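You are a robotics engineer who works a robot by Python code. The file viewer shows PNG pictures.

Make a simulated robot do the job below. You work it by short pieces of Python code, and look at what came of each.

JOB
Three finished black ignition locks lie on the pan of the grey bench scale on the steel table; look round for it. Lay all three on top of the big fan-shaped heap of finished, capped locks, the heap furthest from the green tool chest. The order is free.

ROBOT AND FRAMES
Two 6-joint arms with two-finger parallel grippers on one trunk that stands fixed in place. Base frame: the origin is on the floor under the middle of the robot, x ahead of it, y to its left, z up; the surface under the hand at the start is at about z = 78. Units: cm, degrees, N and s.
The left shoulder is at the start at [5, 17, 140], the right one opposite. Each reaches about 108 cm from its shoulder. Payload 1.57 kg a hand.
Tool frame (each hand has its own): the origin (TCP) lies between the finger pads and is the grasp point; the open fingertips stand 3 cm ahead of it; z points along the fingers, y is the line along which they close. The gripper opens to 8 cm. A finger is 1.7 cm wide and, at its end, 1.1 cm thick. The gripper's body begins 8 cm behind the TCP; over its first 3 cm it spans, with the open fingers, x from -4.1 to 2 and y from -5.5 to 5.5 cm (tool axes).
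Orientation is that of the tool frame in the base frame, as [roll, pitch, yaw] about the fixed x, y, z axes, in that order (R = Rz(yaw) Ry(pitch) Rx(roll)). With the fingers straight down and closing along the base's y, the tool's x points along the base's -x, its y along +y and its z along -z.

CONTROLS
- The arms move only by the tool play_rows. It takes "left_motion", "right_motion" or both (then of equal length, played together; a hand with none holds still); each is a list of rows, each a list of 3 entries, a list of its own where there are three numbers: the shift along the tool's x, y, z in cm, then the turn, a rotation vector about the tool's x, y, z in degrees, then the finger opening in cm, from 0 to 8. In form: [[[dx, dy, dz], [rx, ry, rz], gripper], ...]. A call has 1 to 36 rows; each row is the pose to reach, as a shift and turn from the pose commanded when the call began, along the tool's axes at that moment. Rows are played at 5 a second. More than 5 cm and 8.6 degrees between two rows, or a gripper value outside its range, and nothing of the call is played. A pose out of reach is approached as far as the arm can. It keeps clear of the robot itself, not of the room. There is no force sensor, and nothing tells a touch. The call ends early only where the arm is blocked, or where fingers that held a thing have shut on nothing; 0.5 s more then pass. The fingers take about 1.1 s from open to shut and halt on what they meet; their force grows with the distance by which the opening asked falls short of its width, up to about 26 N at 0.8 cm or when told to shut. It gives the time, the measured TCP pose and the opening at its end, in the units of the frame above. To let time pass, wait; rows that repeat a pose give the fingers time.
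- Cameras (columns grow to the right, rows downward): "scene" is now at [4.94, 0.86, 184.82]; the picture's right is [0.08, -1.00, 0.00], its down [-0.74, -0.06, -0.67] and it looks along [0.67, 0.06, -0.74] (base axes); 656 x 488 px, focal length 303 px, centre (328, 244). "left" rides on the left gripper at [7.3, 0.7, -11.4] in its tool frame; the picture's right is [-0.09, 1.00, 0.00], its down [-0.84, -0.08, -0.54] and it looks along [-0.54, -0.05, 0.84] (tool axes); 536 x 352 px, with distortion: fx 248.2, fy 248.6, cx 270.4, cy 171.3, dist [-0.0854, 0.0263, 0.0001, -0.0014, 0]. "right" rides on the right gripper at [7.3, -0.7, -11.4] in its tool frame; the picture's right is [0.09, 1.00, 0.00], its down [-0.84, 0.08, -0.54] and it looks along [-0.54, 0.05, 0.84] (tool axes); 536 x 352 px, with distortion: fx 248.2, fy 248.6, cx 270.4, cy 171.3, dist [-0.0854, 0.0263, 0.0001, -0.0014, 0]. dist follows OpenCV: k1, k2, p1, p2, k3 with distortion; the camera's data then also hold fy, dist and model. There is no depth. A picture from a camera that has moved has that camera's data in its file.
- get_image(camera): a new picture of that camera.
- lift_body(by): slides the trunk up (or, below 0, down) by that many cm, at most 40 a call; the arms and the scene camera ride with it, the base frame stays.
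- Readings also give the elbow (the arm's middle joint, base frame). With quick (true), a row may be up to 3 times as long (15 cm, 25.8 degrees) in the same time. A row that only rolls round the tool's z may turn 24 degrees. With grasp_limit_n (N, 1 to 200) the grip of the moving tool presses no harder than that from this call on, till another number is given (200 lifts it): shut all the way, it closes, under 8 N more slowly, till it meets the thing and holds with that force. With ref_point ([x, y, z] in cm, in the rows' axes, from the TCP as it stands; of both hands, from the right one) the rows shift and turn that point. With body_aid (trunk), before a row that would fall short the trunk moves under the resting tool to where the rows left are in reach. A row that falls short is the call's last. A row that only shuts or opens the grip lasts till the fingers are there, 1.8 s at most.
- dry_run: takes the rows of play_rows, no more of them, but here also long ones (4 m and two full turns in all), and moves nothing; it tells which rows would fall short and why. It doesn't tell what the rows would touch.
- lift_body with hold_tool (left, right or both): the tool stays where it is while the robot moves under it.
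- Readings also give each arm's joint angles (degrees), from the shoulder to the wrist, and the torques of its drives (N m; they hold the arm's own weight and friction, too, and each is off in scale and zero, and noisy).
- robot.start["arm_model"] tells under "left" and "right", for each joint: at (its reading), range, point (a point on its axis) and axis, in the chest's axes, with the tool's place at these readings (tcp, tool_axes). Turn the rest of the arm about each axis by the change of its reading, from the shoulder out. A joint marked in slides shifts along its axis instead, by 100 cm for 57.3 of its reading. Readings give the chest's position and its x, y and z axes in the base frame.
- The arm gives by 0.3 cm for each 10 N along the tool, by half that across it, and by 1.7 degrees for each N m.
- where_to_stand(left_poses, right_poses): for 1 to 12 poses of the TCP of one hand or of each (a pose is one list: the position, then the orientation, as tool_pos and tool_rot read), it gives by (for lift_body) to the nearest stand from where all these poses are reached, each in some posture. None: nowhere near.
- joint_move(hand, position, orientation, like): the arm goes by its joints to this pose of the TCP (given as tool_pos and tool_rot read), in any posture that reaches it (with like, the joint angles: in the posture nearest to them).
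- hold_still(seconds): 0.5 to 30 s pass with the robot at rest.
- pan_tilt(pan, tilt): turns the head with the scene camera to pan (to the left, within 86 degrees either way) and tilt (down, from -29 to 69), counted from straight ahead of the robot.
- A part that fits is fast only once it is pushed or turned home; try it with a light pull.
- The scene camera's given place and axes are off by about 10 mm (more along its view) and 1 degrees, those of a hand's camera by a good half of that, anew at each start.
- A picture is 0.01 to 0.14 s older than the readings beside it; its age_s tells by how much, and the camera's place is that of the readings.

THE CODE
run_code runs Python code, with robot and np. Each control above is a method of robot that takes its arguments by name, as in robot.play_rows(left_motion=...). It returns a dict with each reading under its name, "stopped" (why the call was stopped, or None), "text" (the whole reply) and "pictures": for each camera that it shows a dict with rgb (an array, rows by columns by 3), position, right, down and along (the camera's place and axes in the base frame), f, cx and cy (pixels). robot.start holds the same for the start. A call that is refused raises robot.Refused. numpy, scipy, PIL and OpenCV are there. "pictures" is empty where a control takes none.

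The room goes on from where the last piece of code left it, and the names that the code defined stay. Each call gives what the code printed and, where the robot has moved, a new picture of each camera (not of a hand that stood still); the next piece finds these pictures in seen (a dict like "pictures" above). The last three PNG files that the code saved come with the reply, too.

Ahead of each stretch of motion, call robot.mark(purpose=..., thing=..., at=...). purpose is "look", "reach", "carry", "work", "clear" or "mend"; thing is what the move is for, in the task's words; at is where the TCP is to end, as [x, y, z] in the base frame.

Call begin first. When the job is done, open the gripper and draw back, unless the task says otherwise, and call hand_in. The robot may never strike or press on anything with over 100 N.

Request:
begin()

```text
The code runs in /workdir/runs/start0.
time: 0.0
left_tool_pos: [42.46, 47.18, 117.82]
left_tool_rot: [179.9, 0.0, -179.9]
left_width: 8.01
left_joint angles: [38.9, 0.0, 2.3, 2.3, 0.0, -90.0, -38.9]
left_joint torques: [-0.16, 0.01, -0.03, -0.02, -0.01, -0.01, 0.0]
left_elbow: [34.32, 40.89, 140.04]
right_tool_pos: [72.93, -2.89, 117.82]
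right_tool_rot: [-179.9, 0.1, -180.0]
right_width: 7.98
right_joint angles: [-11.7, 0.0, 7.5, 9.2, 0.0, -90.0, 11.7]
right_joint torques: [-0.06, -0.02, -0.4, 0.06, 0.01, -0.01, -0.01]
right_elbow: [62.85, -5.02, 140.26]
trunk travel left (down, up): [-90.5, 6.5]
chest position: [0.03, 0.12, 139.93]
chest axes: [[1.0, 0.0, -0.0004], [0.0, 1.0, -0.0006], [0.0004, 0.0006, 1.0]]
head pan, tilt: [4.8, 47.9]
at 0 s; pictures: scene, right, left
```

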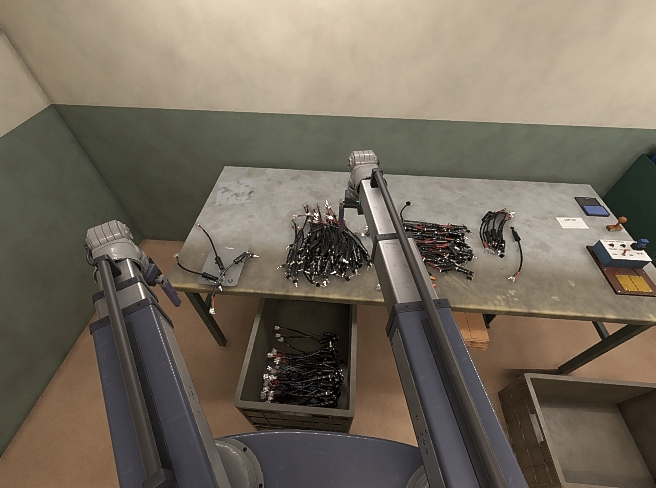

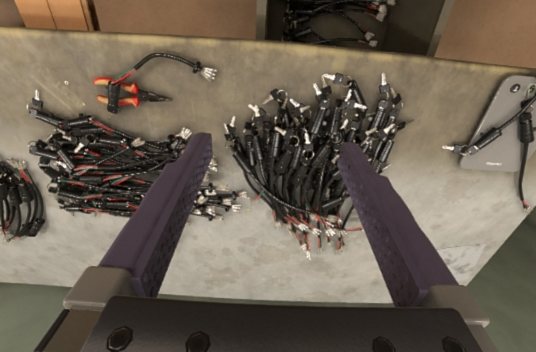

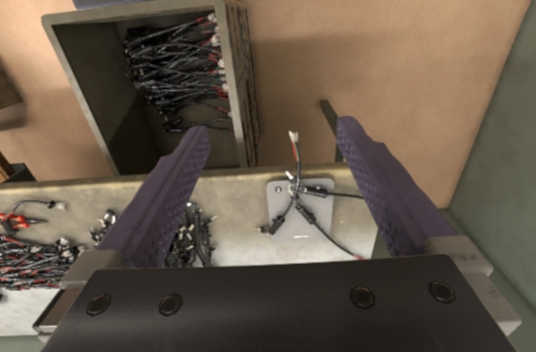

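```python
import cv2
from PIL import Image
print(robot.start.keys())
print(robot.start['arm_model'])
P=robot.start['pictures']
for k,v in P.items():
    print(k,{a:b for a,b in v.items() if a!='rgb'})
def crop(p,box,s,name):
    im=Image.fromarray(p['rgb']).crop(box); im=im.resize((im.width*s,im.height*s),Image.LANCZOS); im.save(name)
crop(P['scene'],(160,180,400,330),5,'a.png')
crop(P['left'],(230,110,400,280),6,'b.png')
crop(P['right'],(200,40,536,280),4,'c.png')
```

```text
dict_keys(['stopped', 'text', 'time', 'left_tool_pos', 'left_tool_rot', 'left_width', 'left_joint angles', 'left_joint torques', 'left_elbow', 'right_tool_pos', 'right_tool_rot', 'right_width', 'right_joint angles', 'right_joint torques', 'right_elbow', 'trunk travel left (down, up)', 'chest position', 'chest axes', 'head pan, tilt', 'pictures', 'arm_model'])
{'left': {'at': [38.87, 0.0, 2.28, 2.28, -0.01, -89.97, -38.86], 'range': [[-107.0, 107.0], [0.0, 0.0], [0.0, 14.0], [0.0, 14.0], [-164.0, 164.0], [-115.0, 115.0], [-172.0, 172.0]], 'point': [[4.95, 16.92, -10.92], [4.95, 16.92, 0.08], [29.85, 36.98, 0.1], [34.51, 40.74, 0.11], [34.51, 40.74, 0.11], [42.29, 47.01, 0.11], [42.3, 47.02, -6.39]], 'axis': [[-0.0004, -0.0006, 1.0], [0.0, 0.0, 0.0], [0.7786, 0.6275, 0.0007], [0.7786, 0.6275, 0.0007], [-0.7786, -0.6275, -0.0007], [0.6275, -0.7786, -0.0005], [-0.0006, -0.0011, 1.0]], 'slides': [False, False, True, True, False, False, False], 'tcp': [42.3, 47.04, -21.89], 'tool_axes': [[-1.0, -0.0002, -0.0006], [-0.0002, 1.0, 0.0011], [0.0006, 0.0011, -1.0]]}, 'right': {'at': [-11.69, 0.0, 7.52, 9.24, 0.0, -90.0, 11.69], 'range': [[-107.0, 107.0], [0.0, 0.0], [0.0, 14.0], [0.0, 14.0], [-164.0, 164.0], [-115.0, 115.0], [-172.0, 172.0]], 'point': [[4.95, -17.08, -10.94], [4.95, -17.08, 0.06], [45.22, -8.75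, 0.08], [62.98, -5.08, 0.09], [62.98, -5.08, 0.09], [72.77, -3.05, 0.09], [72.78, -3.05, -6.41]], 'axis': [[0.0004, 0.0006, -1.0], [0.0, 0.0, 0.0], [0.9793, 0.2026, 0.0005], [0.9793, 0.2026, 0.0005], [0.9793, 0.2026, 0.0005], [0.2026, -0.9793, -0.0004], [0.0004, 0.0005, -1.0]], 'slides': [False, False, True, True, False, False, False], 'tcp': [72.78, -3.04, -21.91], 'tool_axes': [[-1.0, 0.0, -0.0004], [0.0, 1.0, 0.0005], [0.0004, 0.0005, -1.0]]}}
scene {'position': array([  4.94,   0.86, 184.82]), 'right': array([ 8.370e-02, -9.965e-01,  6.000e-04]), 'down': array([-0.7391, -0.0625, -0.6707]), 'along': array([ 0.6683,  0.0557, -0.7418]), 'f': 303.0, 'cx': 328.0, 'cy': 244.0, 'age_s': 0.036}
right {'position': array([ 65.6 ,  -3.66, 129.43]), 'right': array([-9.080e-02,  9.958e-01,  6.000e-04]), 'down': array([0.8373, 0.076 , 0.5414]), 'along': array([ 0.5391,  0.0497, -0.8407]), 'f': 248.2, 'cx': 270.4, 'cy': 171.3, 'fy': 248.6, 'dist': array([-0.0854,  0.0263,  0.0001, -0.0014,  0.    ]), 'model': 'radial', 'age_s': 0.035}
left {'position': array([ 35.17,  47.89, 129.34]), 'right': array([0.0905, 0.9959, 0.001 ]), 'down': array([ 0.8367, -0.0766,  0.5424]), 'along': array([ 0.5402, -0.0483, -0.8402]), 'f': 248.2, 'cx': 270.4, 'cy': 171.3, 'fy': 248.6, 'dist': array([-0.0854,  0.0263,  0.0001, -0.0014,  0.    ]), 'model': 'radial', 'age_s': 0.023}
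at 0 s; pictures: a.png, b.png, c.png
```

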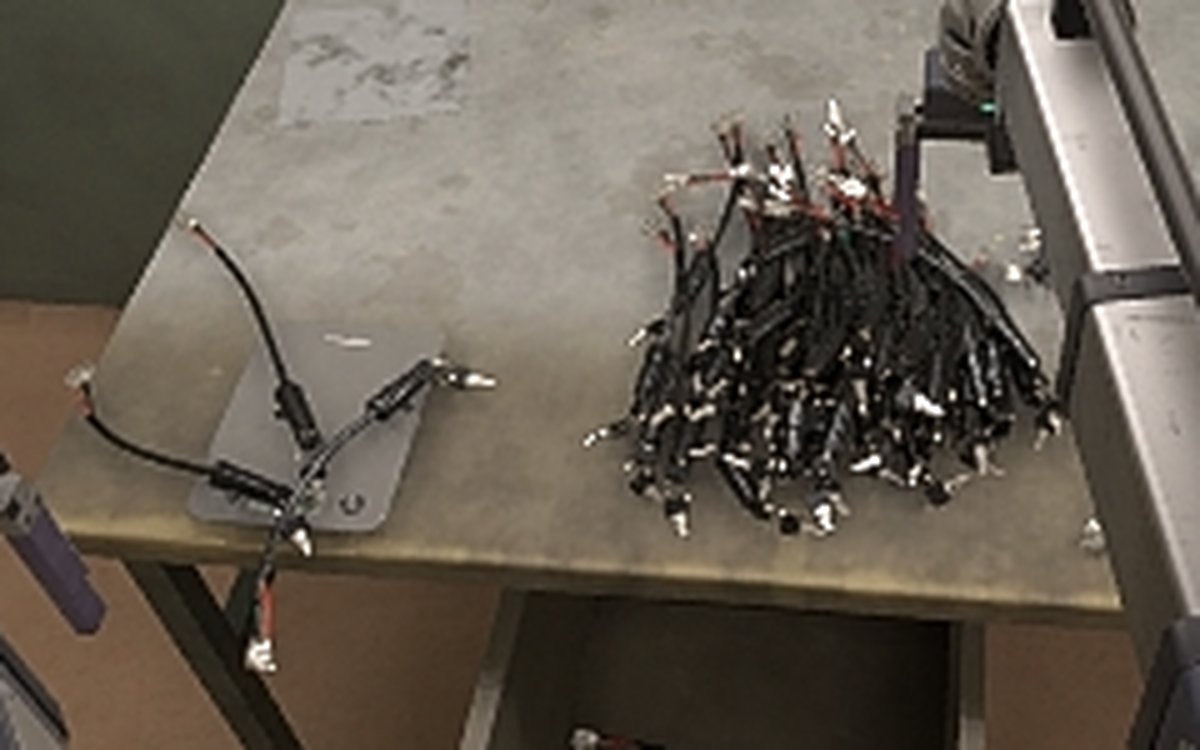

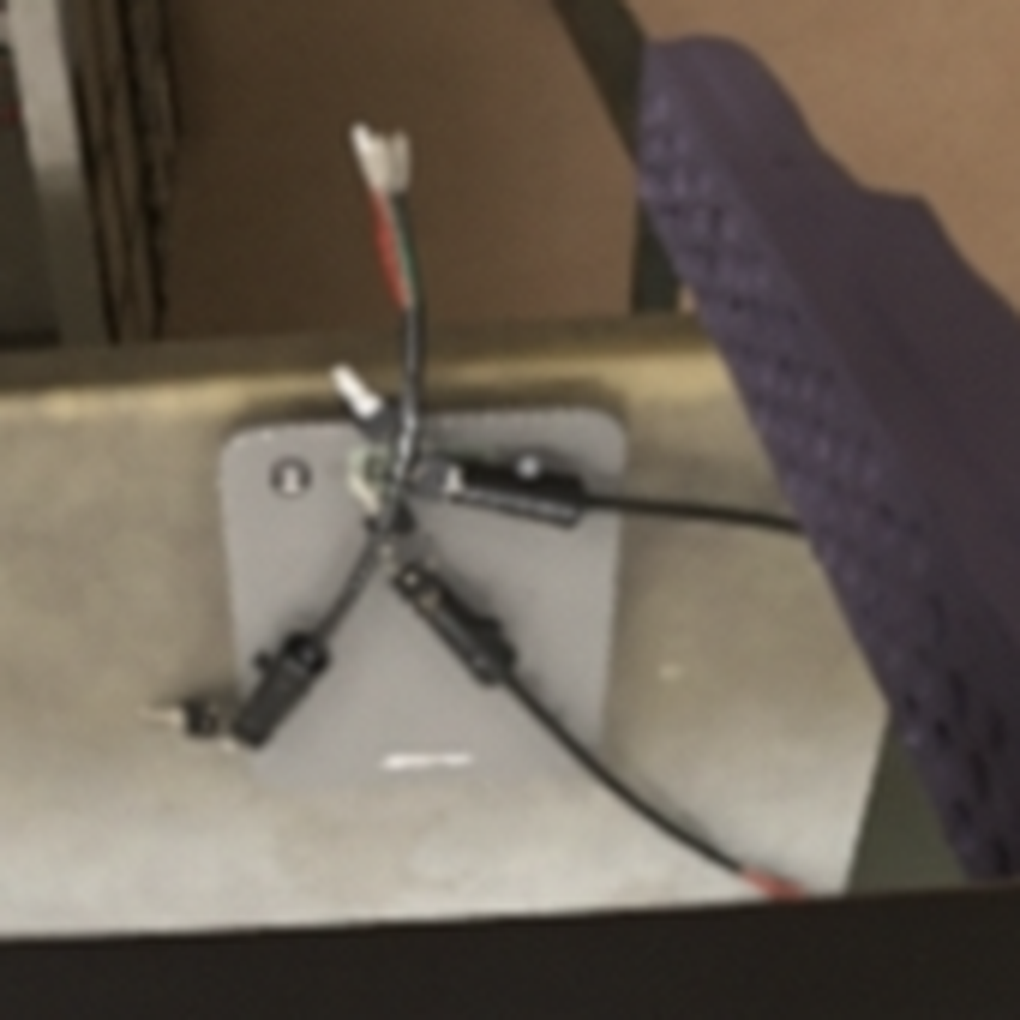

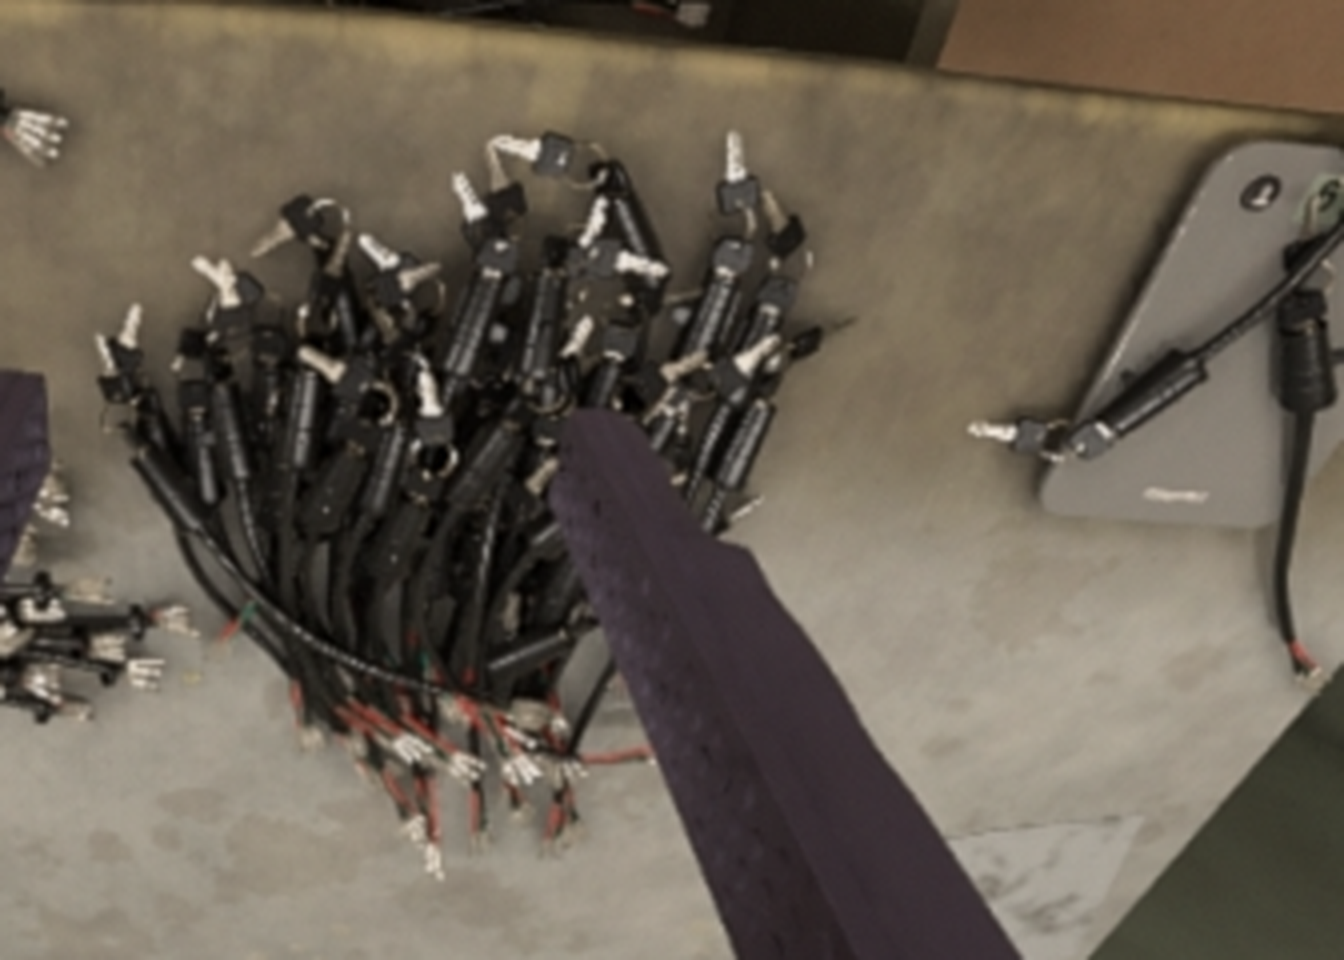

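```python
from scipy.spatial.transform import Rotation as Rot
def ray(p,u,v):
    if 'dist' in p:
        K=np.array([[p['f'],0,p['cx']],[0,p['fy'],p['cy']],[0,0,1]])
        x,y=cv2.undistortPoints(np.array([[[u,v]]],float),K,np.array(p['dist']))[0,0]
    else: x,y=(u-p['cx'])/p['f'],(v-p['cy'])/p['f']
    d=x*p['right']+y*p['down']+p['along']
    return np.array(p['position']),d/np.linalg.norm(d)
def onz(p,u,v,z):
    o,d=ray(p,u,v); return o+d*(z-o[2])/d[2]
def tri(*obs):
    A=np.zeros((3,3));b=np.zeros(3);rs=[ray(*o) for o in obs]
    for o,d in rs:
        M=np.eye(3)-np.outer(d,d);A+=M;b+=M@o
    x=np.linalg.solve(A,b)
    return x.round(2),[round(float(np.linalg.norm(np.cross(x-o,d))),2) for o,d in rs]
def proj(p,X):
    X=np.atleast_2d(X)-p['position']
    c=np.stack([X@p['right'],X@p['down'],X@p['along']],1)
    if 'dist' in p:
        K=np.array([[p['f'],0,p['cx']],[0,p['fy'],p['cy']],[0,0,1]])
        return cv2.projectPoints(c,np.zeros(3),np.zeros(3),K,np.array(p['dist']))[0][:,0]
    return c[:,:2]/c[:,2:]*p['f']+[p['cx'],p['cy']]
def ortho(p,z,xr,yr,s,name=None,grid=5):
    # top view: up=+x, left=+y
    xs=np.arange(xr[1],xr[0],-1/s);ys=np.arange(yr[1],yr[0],-1/s)
    Y,X=np.meshgrid(ys,xs)
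    uv=proj(p,np.stack([X.ravel(),Y.ravel(),np.full(X.size,z)],1)).reshape(X.shape+(2,)).astype(np.float32)
    im=cv2.remap(p['rgb'],uv[...,0],uv[...,1],cv2.INTER_CUBIC)
    im=np.ascontiguousarray((255*(im/255.)**0.7).astype(np.uint8))
    ov=im.copy()
    for x in range(int(np.ceil(xr[0]/grid))*grid,int(xr[1])+1,grid):
        r=int((xr[1]-x)*s);cv2.line(ov,(0,r),(im.shape[1],r),(0,255,255),1);cv2.putText(im,str(x),(2,r-2),0,0.5,(255,255,0),1);cv2.putText(ov,str(x),(2,r-2),0,0.5,(255,255,0),1)
    for y in range(int(np.ceil(yr[0]/grid))*grid,int(yr[1])+1,grid):
        c=int((yr[1]-y)*s);cv2.line(ov,(c,0),(c,im.shape[0]),(0,255,255),1);cv2.putText(im,str(y),(c+2,14),0,0.5,(255,255,0),1);cv2.putText(ov,str(y),(c+2,14),0,0.5,(255,255,0),1)
    im=cv2.addWeighted(im,0.7,ov,0.3,0)
    if name: Image.fromarray(im).save(name)
    return im
S,L,R_=P['scene'],P['left'],P['right']
a=lambda x,y:(S,160+x/5-.5,180+y/5-.5)
b=lambda x,y:(L,230+x/6-.5,110+y/6-.5)
c=lambda x,y:(R_,200+x/4-.5,40+y/4-.5)
print('button',tri(a(351,504),b(290,477),c(1260,192)),tri(b(290,477),c(1260,192)))
print('logo',tri(a(347,341),b(427,761),c(1176,495)),tri(b(427,761),c(1176,495)))
print('keytip',tri(a(494,382),b(143,714),c(970,430)))
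print('body A',tri(a(400,392),b(280,690),c(1155,392)),tri(b(280,690),c(1155,392)))
print('body B',tri(a(294,405),b(470,640),c(1306,365)),tri(b(470,640),c(1306,365)))
print('body C',tri(a(245,482),b(520,497)))
print('conn A',tri(a(260,655),b(382,160)))
print('heap key',tri(a(682,533),c(735,133)))
print('heap conn',tri(a(833,102),c(434,875)))
ortho(S,78,(45,105),(-25,75),12,'a.png')
ortho(L,80,(42,85),(25,75),22,'b.png')
ortho(R_,81,(50,105),(-25,60),14,'c.png')
```

```text
button (array([72.41, 46.59, 81.64]), [1.62, 1.11, 0.54]) (array([71.95, 46.55, 80.81]), [0.27, 0.27])
logo (array([89.46, 52.01, 81.95]), [1.71, 1.28, 0.43]) (array([88.88, 51.78, 81.37]), [0.43, 0.43])
keytip (array([87.45, 38.66, 79.87]), [1.74, 1.39, 0.35])
body A (array([82.87, 45.32, 83.3 ]), [1.74, 1.25, 0.51]) (array([82.29, 45.33, 82.58]), [0.36, 0.36])
body B (array([80.76, 53.73, 83.05]), [1.9, 1.14, 0.77]) (array([80.16, 53.61, 82.29]), [0.17, 0.17])
body C (array([73.78, 55.92, 82.41]), [1.19, 1.19])
conn A (array([59.27, 50.65, 80.54]), [1.11, 1.11])
heap key (array([72.89, 18.9 , 82.  ]), [0.85, 0.85])
heap conn (array([122.42,  11.86,  85.87]), [1.04, 1.04])
at 0 s; pictures: a.png, b.png, c.png
```

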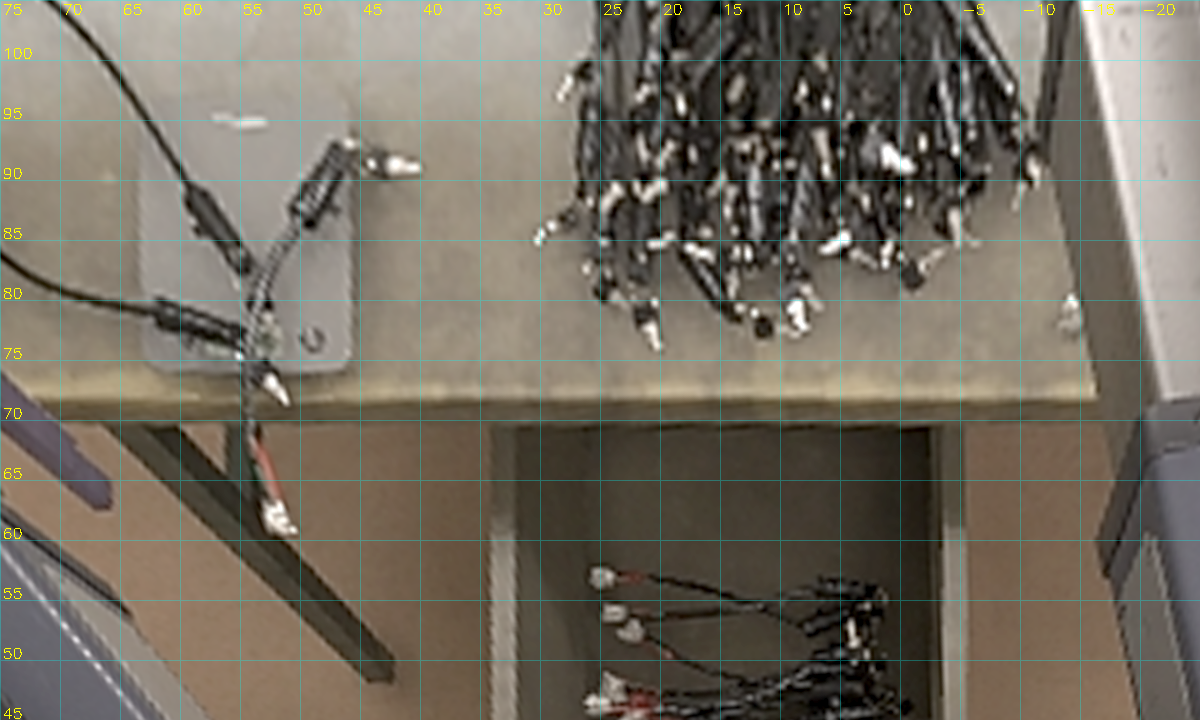

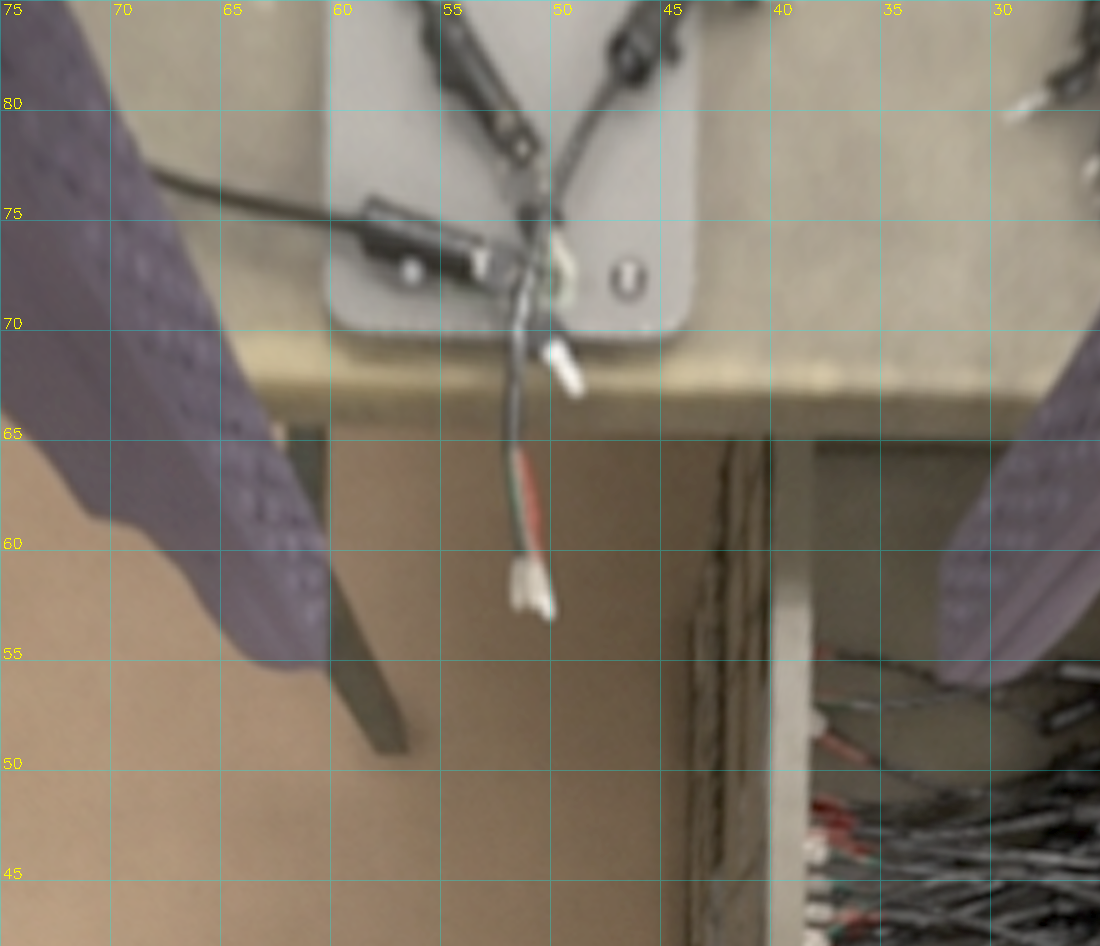

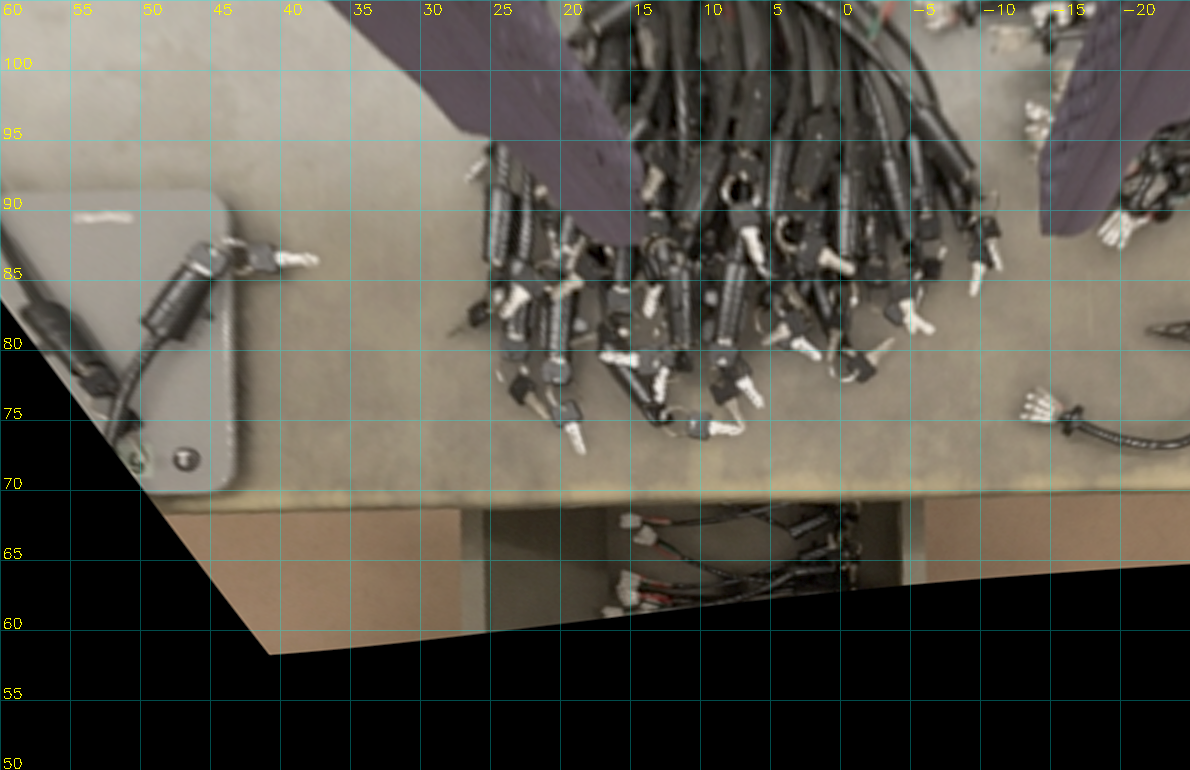

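```python
def t(**k):
    try: print(robot.dry_run(**k)['text'])
    except Exception as e: print('ERR',e)
    print('--')
t(left_motion=[[[0,0,3],[0,0,0],8]])
t(left_motion=[[[0,0,z],[0,0,0],8] for z in range(3,36,3)])
t(left_motion=[[[0,0,z],[0,0,0],8] for z in range(3,36,3)],right_motion=[[[0,0,z],[0,0,0],8] for z in range(3,36,3)])
t(left_motion=[[[-40,-2,0],[0,0,-144],8]],right_motion=[[[28,-25,0],[0,0,0],8]])
print(robot.where_to_stand(left_poses=[[82.3,45.3,84,180,0,-36]])['text'])
print(robot.where_to_stand(left_poses=[[92,9,92,180,0,180]])['text'])
ortho(R_,84,(65,125),(-20,35),16,'a.png')
ortho(S,84,(65,125),(-20,35),16,'b.png')
ortho(L,82,(54,104),(32,76),20,'c.png')
```

```text
left hand would fall short: row 1 (row 1: the arm can't take that pose from this posture; short by 2.9 cm and 0.0 degrees; no clear posture reaches the last pose from here; with body_aid the robot looks for a place from which the rows are in reach)
--
left hand would fall short: row 1, 2, 3, 4, 5, 6, 7, 8, 9, 10, 11 (row 1: the arm can't take that pose from this posture; short by 2.9 cm and 0.0 degrees; no clear posture reaches the last pose from here; with body_aid the robot looks for a place from which the rows are in reach)
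--
left hand would fall short: row 1, 2, 3, 4, 5, 6, 7, 8, 9, 10, 11 (row 1: the arm can't take that pose from this posture; short by 2.9 cm and 0.0 degrees; no clear posture reaches the last pose from here; with body_aid the robot looks for a place from which the rows are in reach)
right hand would fall short: row 1, 2, 3, 4, 5, 6, 7, 8, 9, 10, 11 (row 1: the arm can't take that pose from this posture; short by 2.9 cm and 0.0 degrees; no clear posture reaches the last pose from here; with body_aid the robot looks for a place from which the rows are in reach)
--
left hand would fall short: row 1 (row 1: the arm can't take that pose from this posture; short by 3.2 cm and 11.0 degrees; another posture of the arm reaches the last pose; with body_aid the robot looks for a place from which the rows are in reach)
right hand would fall short: row 1 (row 1: joint 2 at its end (1 is at the shoulder); short by 3.3 cm and 0.0 degrees; another posture of the arm reaches the last pose; with body_aid the robot looks for a place from which the rows are in reach)
--
by: None
by: None
at 0 s; pictures: scene, a.png, b.png, c.png
```

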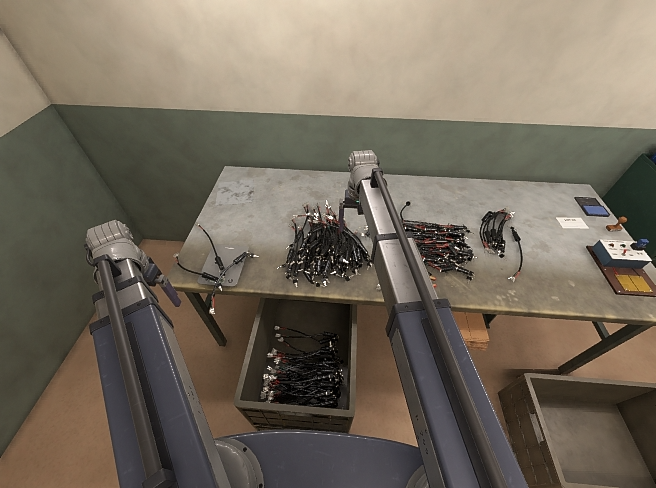

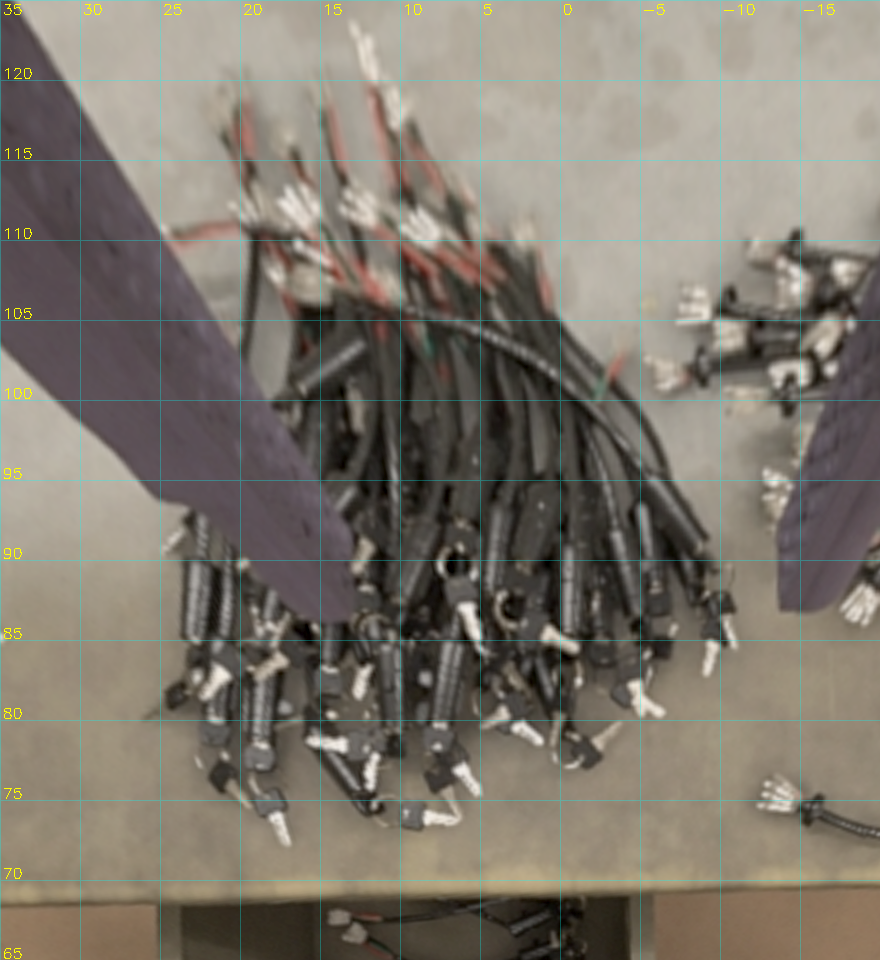

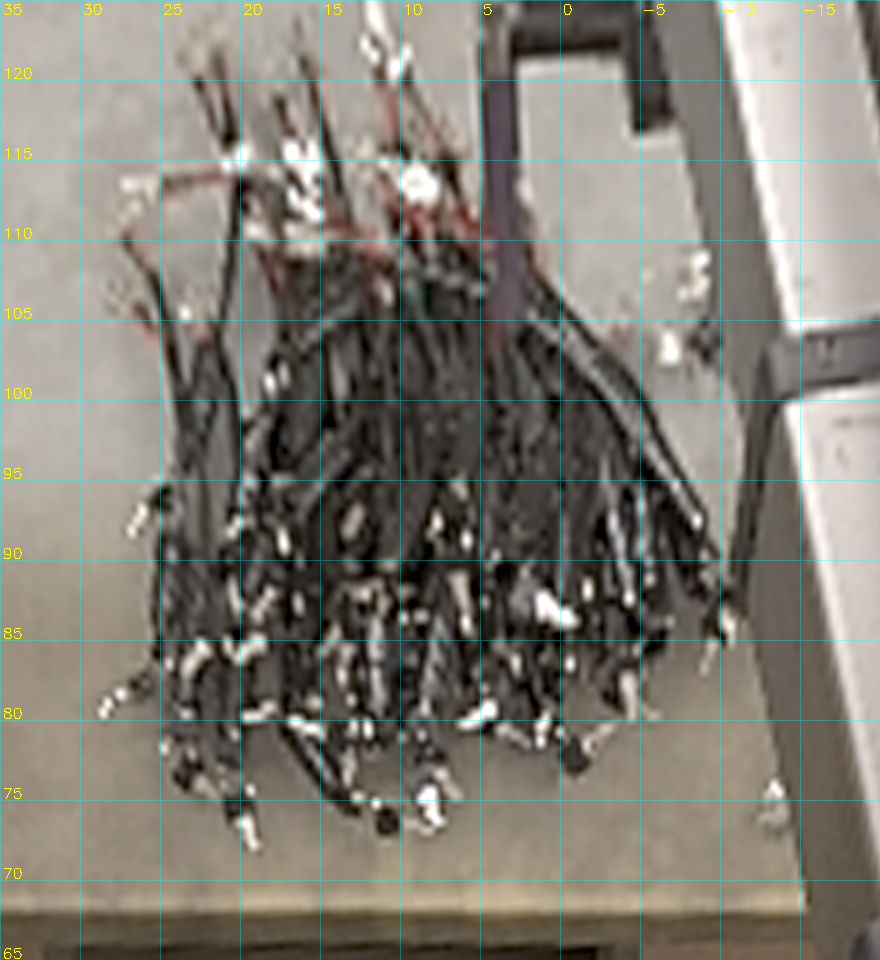

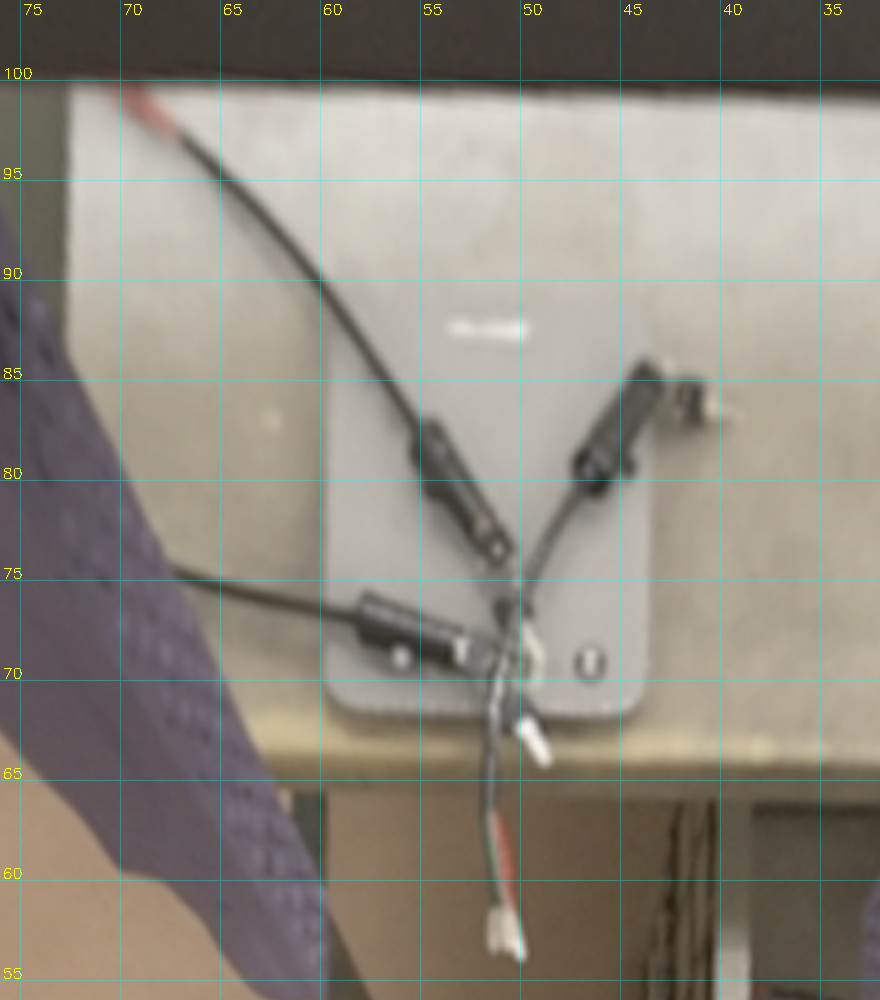

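```python
st=dict(robot.start)
def upd(r):
    for k,v in r.items():
        if k!='pictures': st[k]=v
    print('stopped:',r.get('stopped'),'t',r.get('time'))
    for k in ('left_tool_pos','left_tool_rot','left_width','left_joint angles','left_joint torques','right_tool_pos','chest position'):
        if k in r: print(' ',k,r[k])
    return r
def pose(h): return np.array(st[h+'_tool_pos'],float),Rot.from_euler('xyz',st[h+'_tool_rot'],degrees=True)
R0=Rot.from_euler('xyz',[180,0,180],degrees=True)
def Rt(psi,tilt=0,head=0):
    ax=np.array([np.sin(np.radians(head)),-np.cos(np.radians(head)),0])
    return Rot.from_rotvec(ax*np.radians(tilt))*Rot.from_euler('z',psi,degrees=True)*R0
LW=22.0
def prof(n,a=0.25):
    t=np.linspace(0,1,2001);v=np.minimum(1,np.minimum(t,1-t)/a);s=np.cumsum(v);s/=s[-1]
    return np.interp(np.arange(1,n+1)/n,t,s)
def rows(h,xy,R1,g,n=None,g0=None,step=3.0,dang=7.5):
    p0,Ra=pose(h);w0=p0-LW*Ra.apply([0,0,1])
    w1=np.array([xy[0],xy[1],0.])-LW*R1.apply([0,0,1]);w1[2]=w0[2]
    rv=(R1*Ra.inv()).as_rotvec()
    if n is None: n=int(max(2,np.ceil(np.linalg.norm(w1-w0)/step/0.75),np.ceil(np.degrees(np.linalg.norm(rv))/dang/0.75)))
    out=[]
    for s in prof(n):
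        Rr=Rot.from_rotvec(rv*s)*Ra;p=w0+(w1-w0)*s+LW*Rr.apply([0,0,1])
        gg=g if g0 is None else g0+(g-g0)*s
        out.append([Ra.inv().apply(p-p0).round(3).tolist(),(Ra.inv()*Rr).as_rotvec(degrees=True).round(3).tolist(),round(float(gg),2)])
    return out
lm=rows('left',(82.3,45.3),Rt(144),5,n=25,g0=8)
rm=rows('right',(64,-16),Rt(30,60,30),8,n=25)
t(left_motion=lm,right_motion=rm)
print(lm[-1],rm[-1])
```

```text
every row is in reach
--
[[-39.837, -1.95, -0.003], [0.041, 0.126, -143.9], 5.0] [[8.911, -13.129, -10.993], [-15.805, -58.5, -27.115], 8.0]
at 0 s; pictures: scene
```

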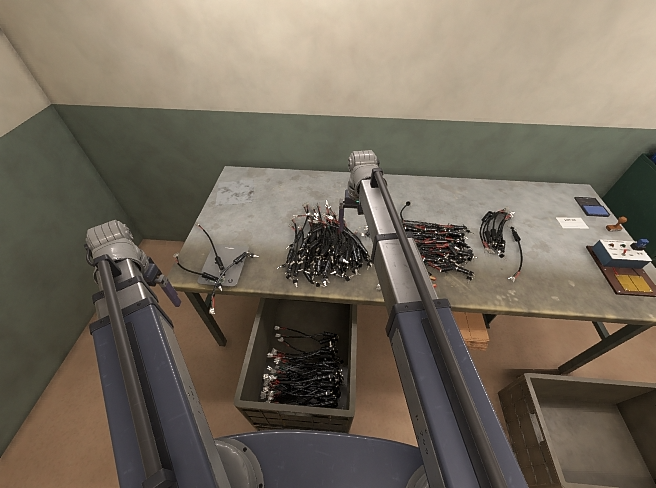

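```python
robot.mark(purpose='reach',thing='first black ignition lock on the scale',at=[82.3,45.3,84])
r=upd(robot.play_rows(left_motion=lm,right_motion=rm))
```

```text
stopped: None t 6.5
  left_tool_pos [82.33, 45.15, 117.94]
  left_tool_rot [179.8, -0.2, -36.1]
  left_width 4.99
  left_joint angles [20.0, 0.0, 12.1, 12.1, 0.2, -89.9, 123.8]
  left_joint torques [-0.14, 0.01, -0.19, -0.17, 0.01, 0.0, -0.01]
  right_tool_pos [63.83, -16.13, 128.96]
  chest position [0.06, 0.08, 139.93]
at 7 s; pictures: scene, right, left
```

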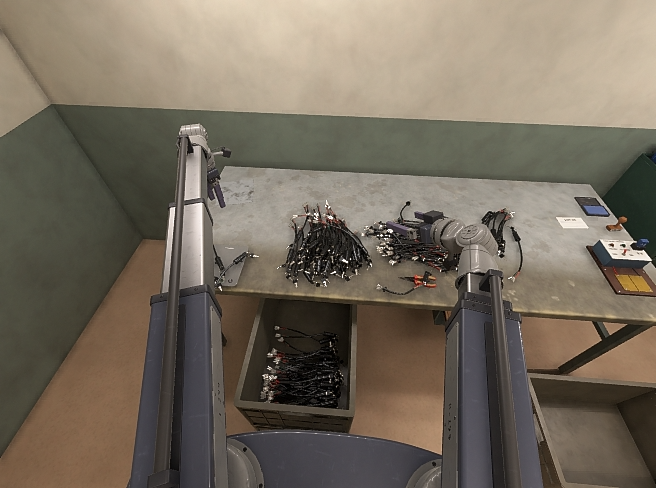

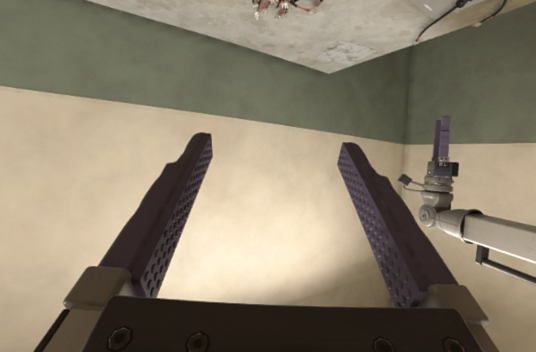

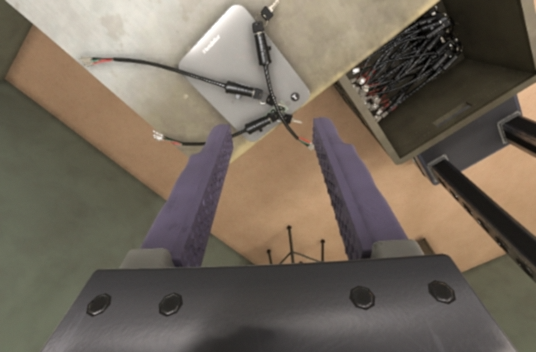

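```python
V1=dict(seen)
print(onz(V1['left'],263,48,82))
r=upd(robot.lift_body(by=-26))
V2={k:robot.get_image(camera=k)['pictures'][k] for k in ('left','right','scene')}
crop(V1['left'],(160,0,340,160),6,'a.png')
crop(V2['left'],(100,0,440,270),4,'b.png')
```

```text
[84.914469   44.30034062 82.        ]
stopped: None t 9.8
  left_tool_pos [82.22, 45.13, 91.69]
  left_tool_rot [179.8, -0.2, -36.1]
  left_width 4.99
  left_joint angles [20.0, 0.0, 12.1, 12.1, 0.2, -89.9, 123.8]
  left_joint torques [0.33, 0.01, -0.42, -0.11, 0.09, -0.01, -0.04]
  right_tool_pos [63.85, -16.07, 102.84]
  chest position [0.15, 0.02, 113.88]
at 10 s; pictures: scene, right, left, a.png, b.png
```

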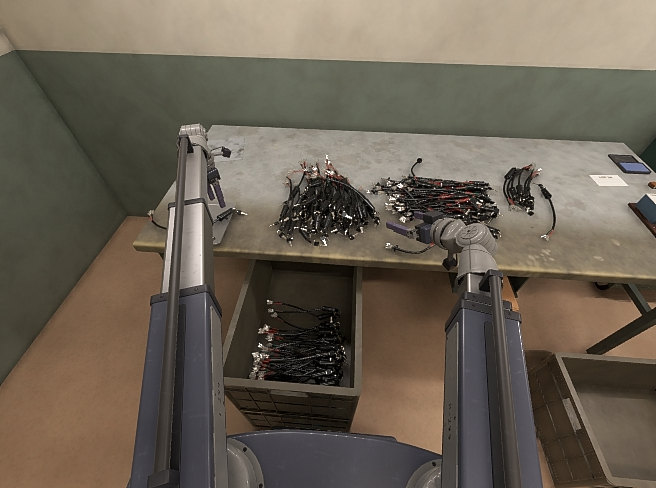

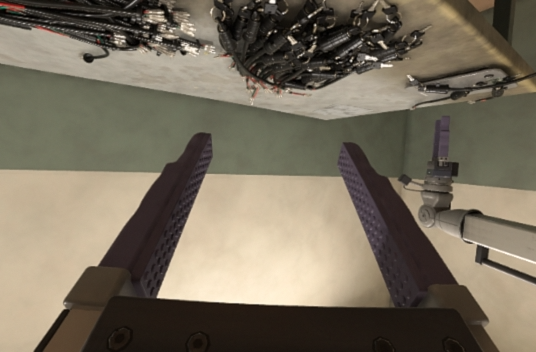

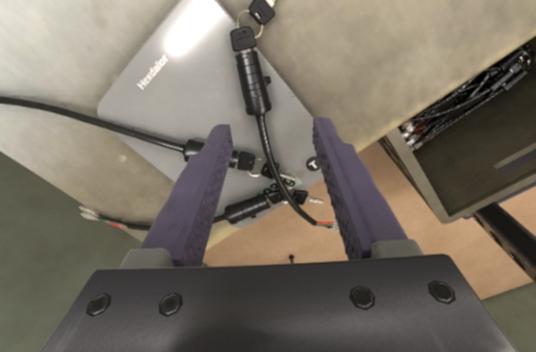

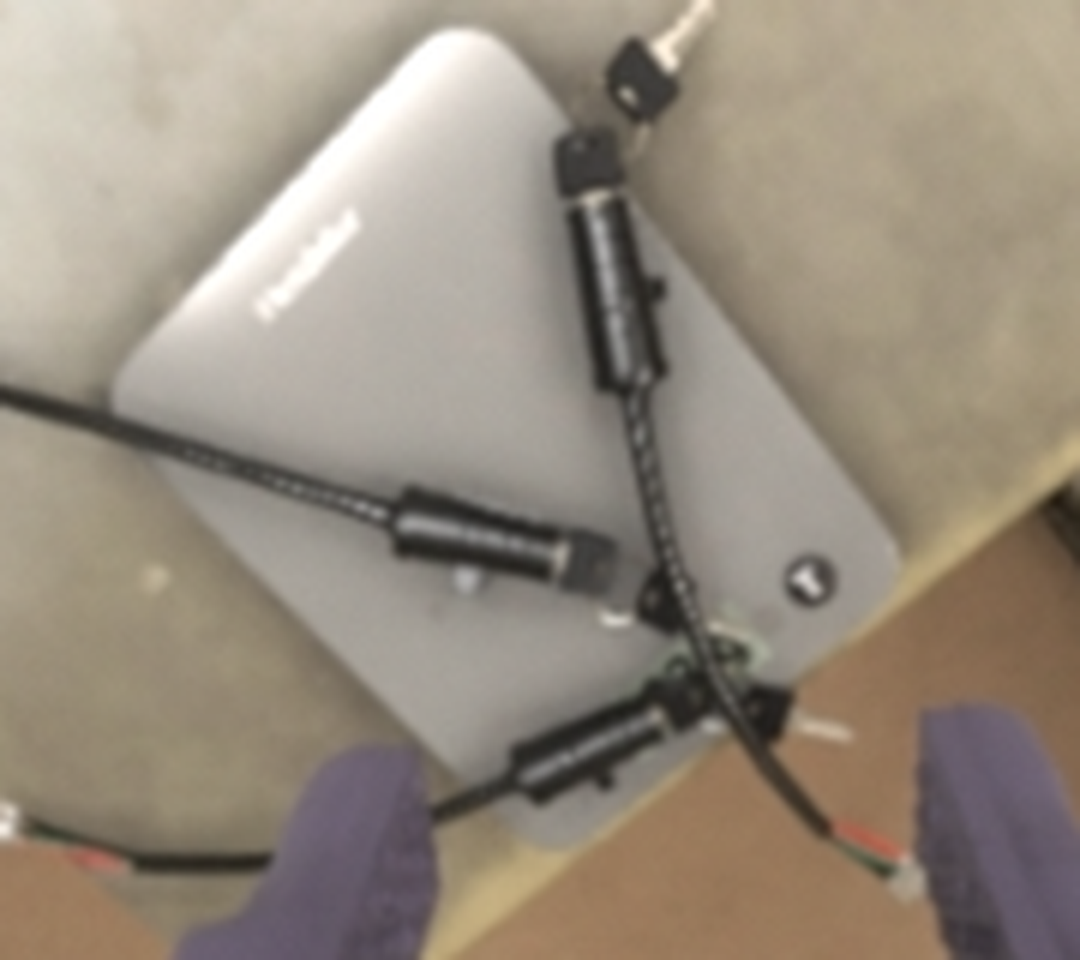

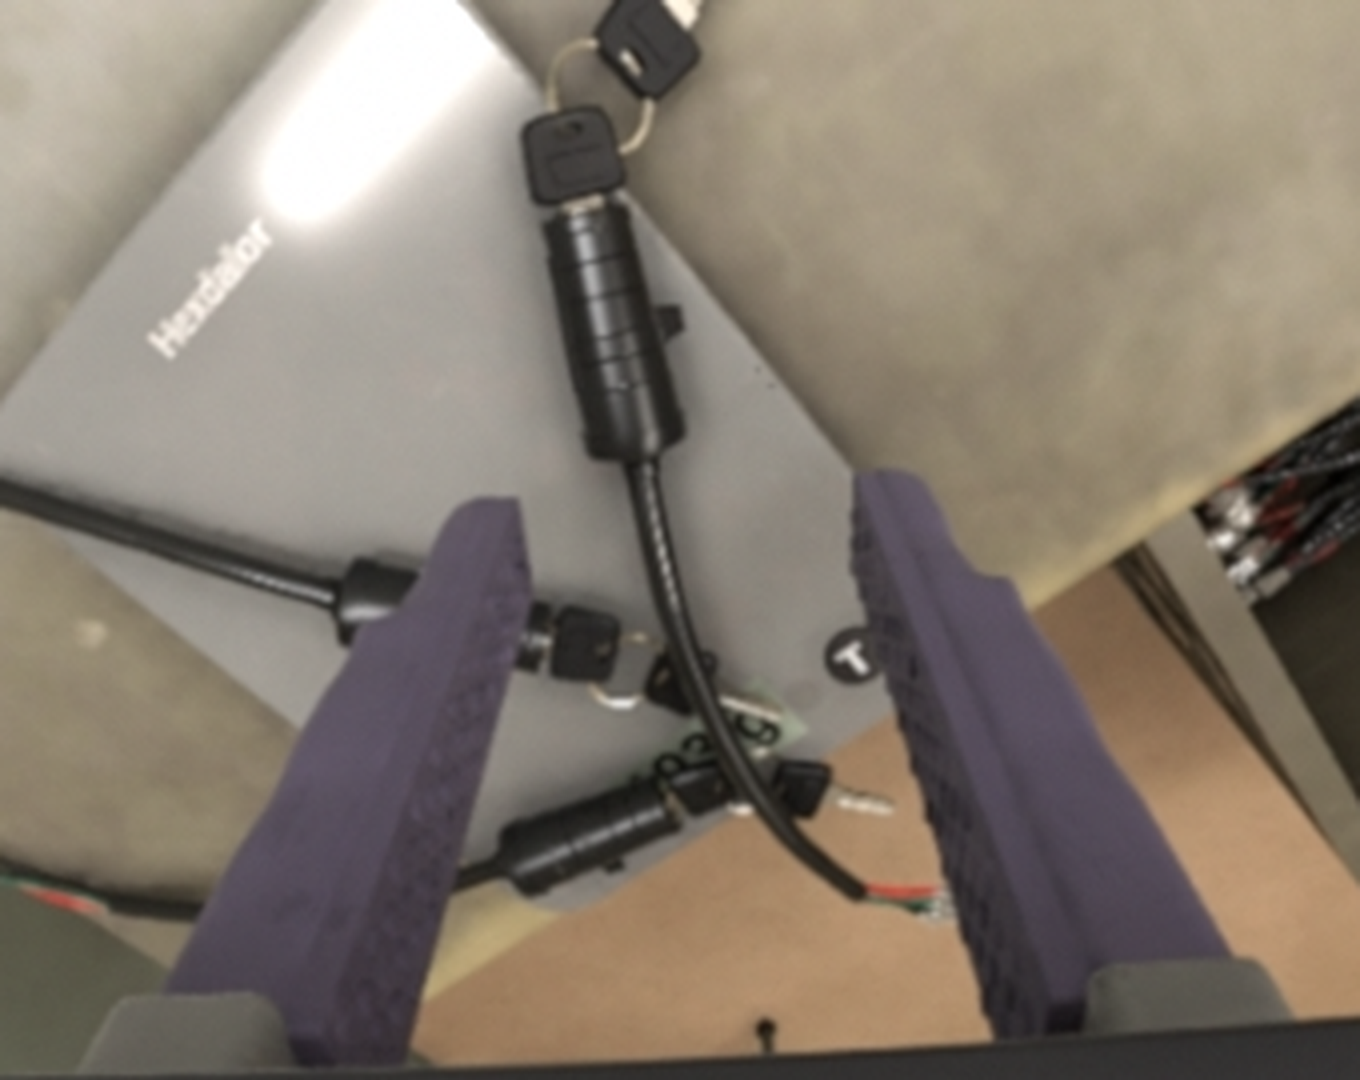

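```python
from scipy.optimize import least_squares
d=lambda x,y:(V1['left'],160+x/6-.5,y/6-.5)
e=lambda x,y:(V2['left'],100+x/4-.5,y/4-.5)
for k in P: P[k]['cam']=k; V1[k]['cam']=k; V2[k]['cam']=k
pts={'button':[a(351,504),b(290,477),c(1260,192),d(809,580),e(852,657)],
'logo':[a(347,341),b(427,761),c(1176,495),d(308,267),e(211,290)],
'spot':[a(215,371),b(669,670),d(154,577),e(91,632)],
'studA':[b(262,661),d(655,290),e(670,321)],
'Aend':[b(318,640),c(1200,360),d(632,388),e(640,457)],
'Akey':[c(1090,440),d(590,162),e(573,156)],
'Akey2':[a(455,376),b(203,720),c(1030,435),d(642,78),e(648,45)],
'Afront':[d(596,198),e(584,205)],
'Asleeve':[a(268,578),b(410,310),d(830,830),e(864,892)],
'Bend':[a(283,380),b(503,675),c(1304,412),d(392,518),e(337,596)],
'Bkey':[b(412,580),c(1304,305),d(592,562),e(584,643)],
'Cend':[a(211,473),b(585,507),d(518,778),e(505,862)],
'Ckeytip':[a(309,555),b(337,370),d(850,736),e(892,808)],
}
def corr(p,m):
    A=np.stack([p['right'],p['down'],p['along']],1);q=dict(p)
    q['position']=p['position']+A@m[:3];B=A@Rot.from_rotvec(np.radians(m[3:])).as_matrix()
    q['right'],q['down'],q['along']=B.T;return q
cams=['left','right','scene']
def BA(pts):
    names=list(pts);X0=np.array([tri(*pts[n])[0] for n in names])
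    def res(x):
        M=dict(zip(cams,x[:18].reshape(3,6)));X=x[18:].reshape(-1,3);o=[]
        for n,Xi in zip(names,X):
            for p,u,v in pts[n]: o+=list((proj(corr(p,M[p['cam']]),Xi)[0]-[u,v])/0.8)
        for k in cams: o+=list(M[k]/(0.8 if k=='scene' else 0.45))
        return np.array(o)
    s=least_squares(res,np.r_[np.zeros(18),X0.ravel()],loss='soft_l1')
    M=dict(zip(cams,s.x[:18].reshape(3,6)))
    print({k:v.round(2) for k,v in M.items()},'rms',np.sqrt(np.mean(s.fun**2)))
    for n,Xi,x0 in zip(names,s.x[18:].reshape(-1,3),X0): print(n,Xi.round(2),x0)
    return M
M=BA(pts)
p0,Ra=pose('left')
for cam in (V2['left'],corr(V2['left'],M['left'])):
    print([((proj(cam,p0+Ra.apply([x,y,3]))[0]+.5-[100,0])*4).round() for y in (-2.5,2.5) for x in (0.85,-0.85)])
ortho(corr(V2['left'],M['left']),81.5,(62,94),(36,66),32,'a.png')
Image.fromarray(V2['right']['rgb'][:180,180:][::-1,::-1]).resize((356*4,720),Image.LANCZOS).save('b.png')
crop(V2['scene'],(190,140,400,260),6,'c.png')
```

```text
{'left': array([-0.02,  0.92,  0.18, -0.04,  0.04, -0.8 ]), 'right': array([-0.22,  0.21,  0.24, -0.08, -1.04,  0.37]), 'scene': array([ 0.04,  0.17, -0.13, -0.89,  0.53,  0.46])} rms 0.6072602359360117
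button [73.47 46.53 79.79] [73.51 46.56 80.23]
logo [91.11 52.02 79.84] [90.81 51.79 80.84]
spot [88.08 63.95 77.96] [88.9  64.14 77.37]
studA [83.62 44.45 80.12] [84.02 44.01 78.37]
Aend [81.92 46.88 81.16] [81.75 46.84 80.79]
Akey [87.54 43.64 80.78] [87.32 43.   82.39]
Akey2 [88.11 41.15 79.31] [87.86 41.2  80.47]
Afront [86.71 44.15 80.52] [87.26 43.21 81.72]
Asleeve [65.82 51.52 79.84] [66.32 51.54 79.67]
Bend [84.28 55.16 81.2 ] [84.35 55.18 81.85]
Bkey [78.86 51.54 80.65] [78.62 51.43 80.32]
Cend [75.05 58.56 81.04] [75.58 58.71 80.65]
Ckeytip [68.28 48.74 79.96] [68.75 48.71 79.82]
[array([524., 559.]), array([542., 649.]), array([836., 532.]), array([837., 626.])]
[array([525., 497.]), array([542., 592.]), array([841., 474.]), array([841., 571.])]
at 10 s; pictures: a.png, b.png, c.png
```

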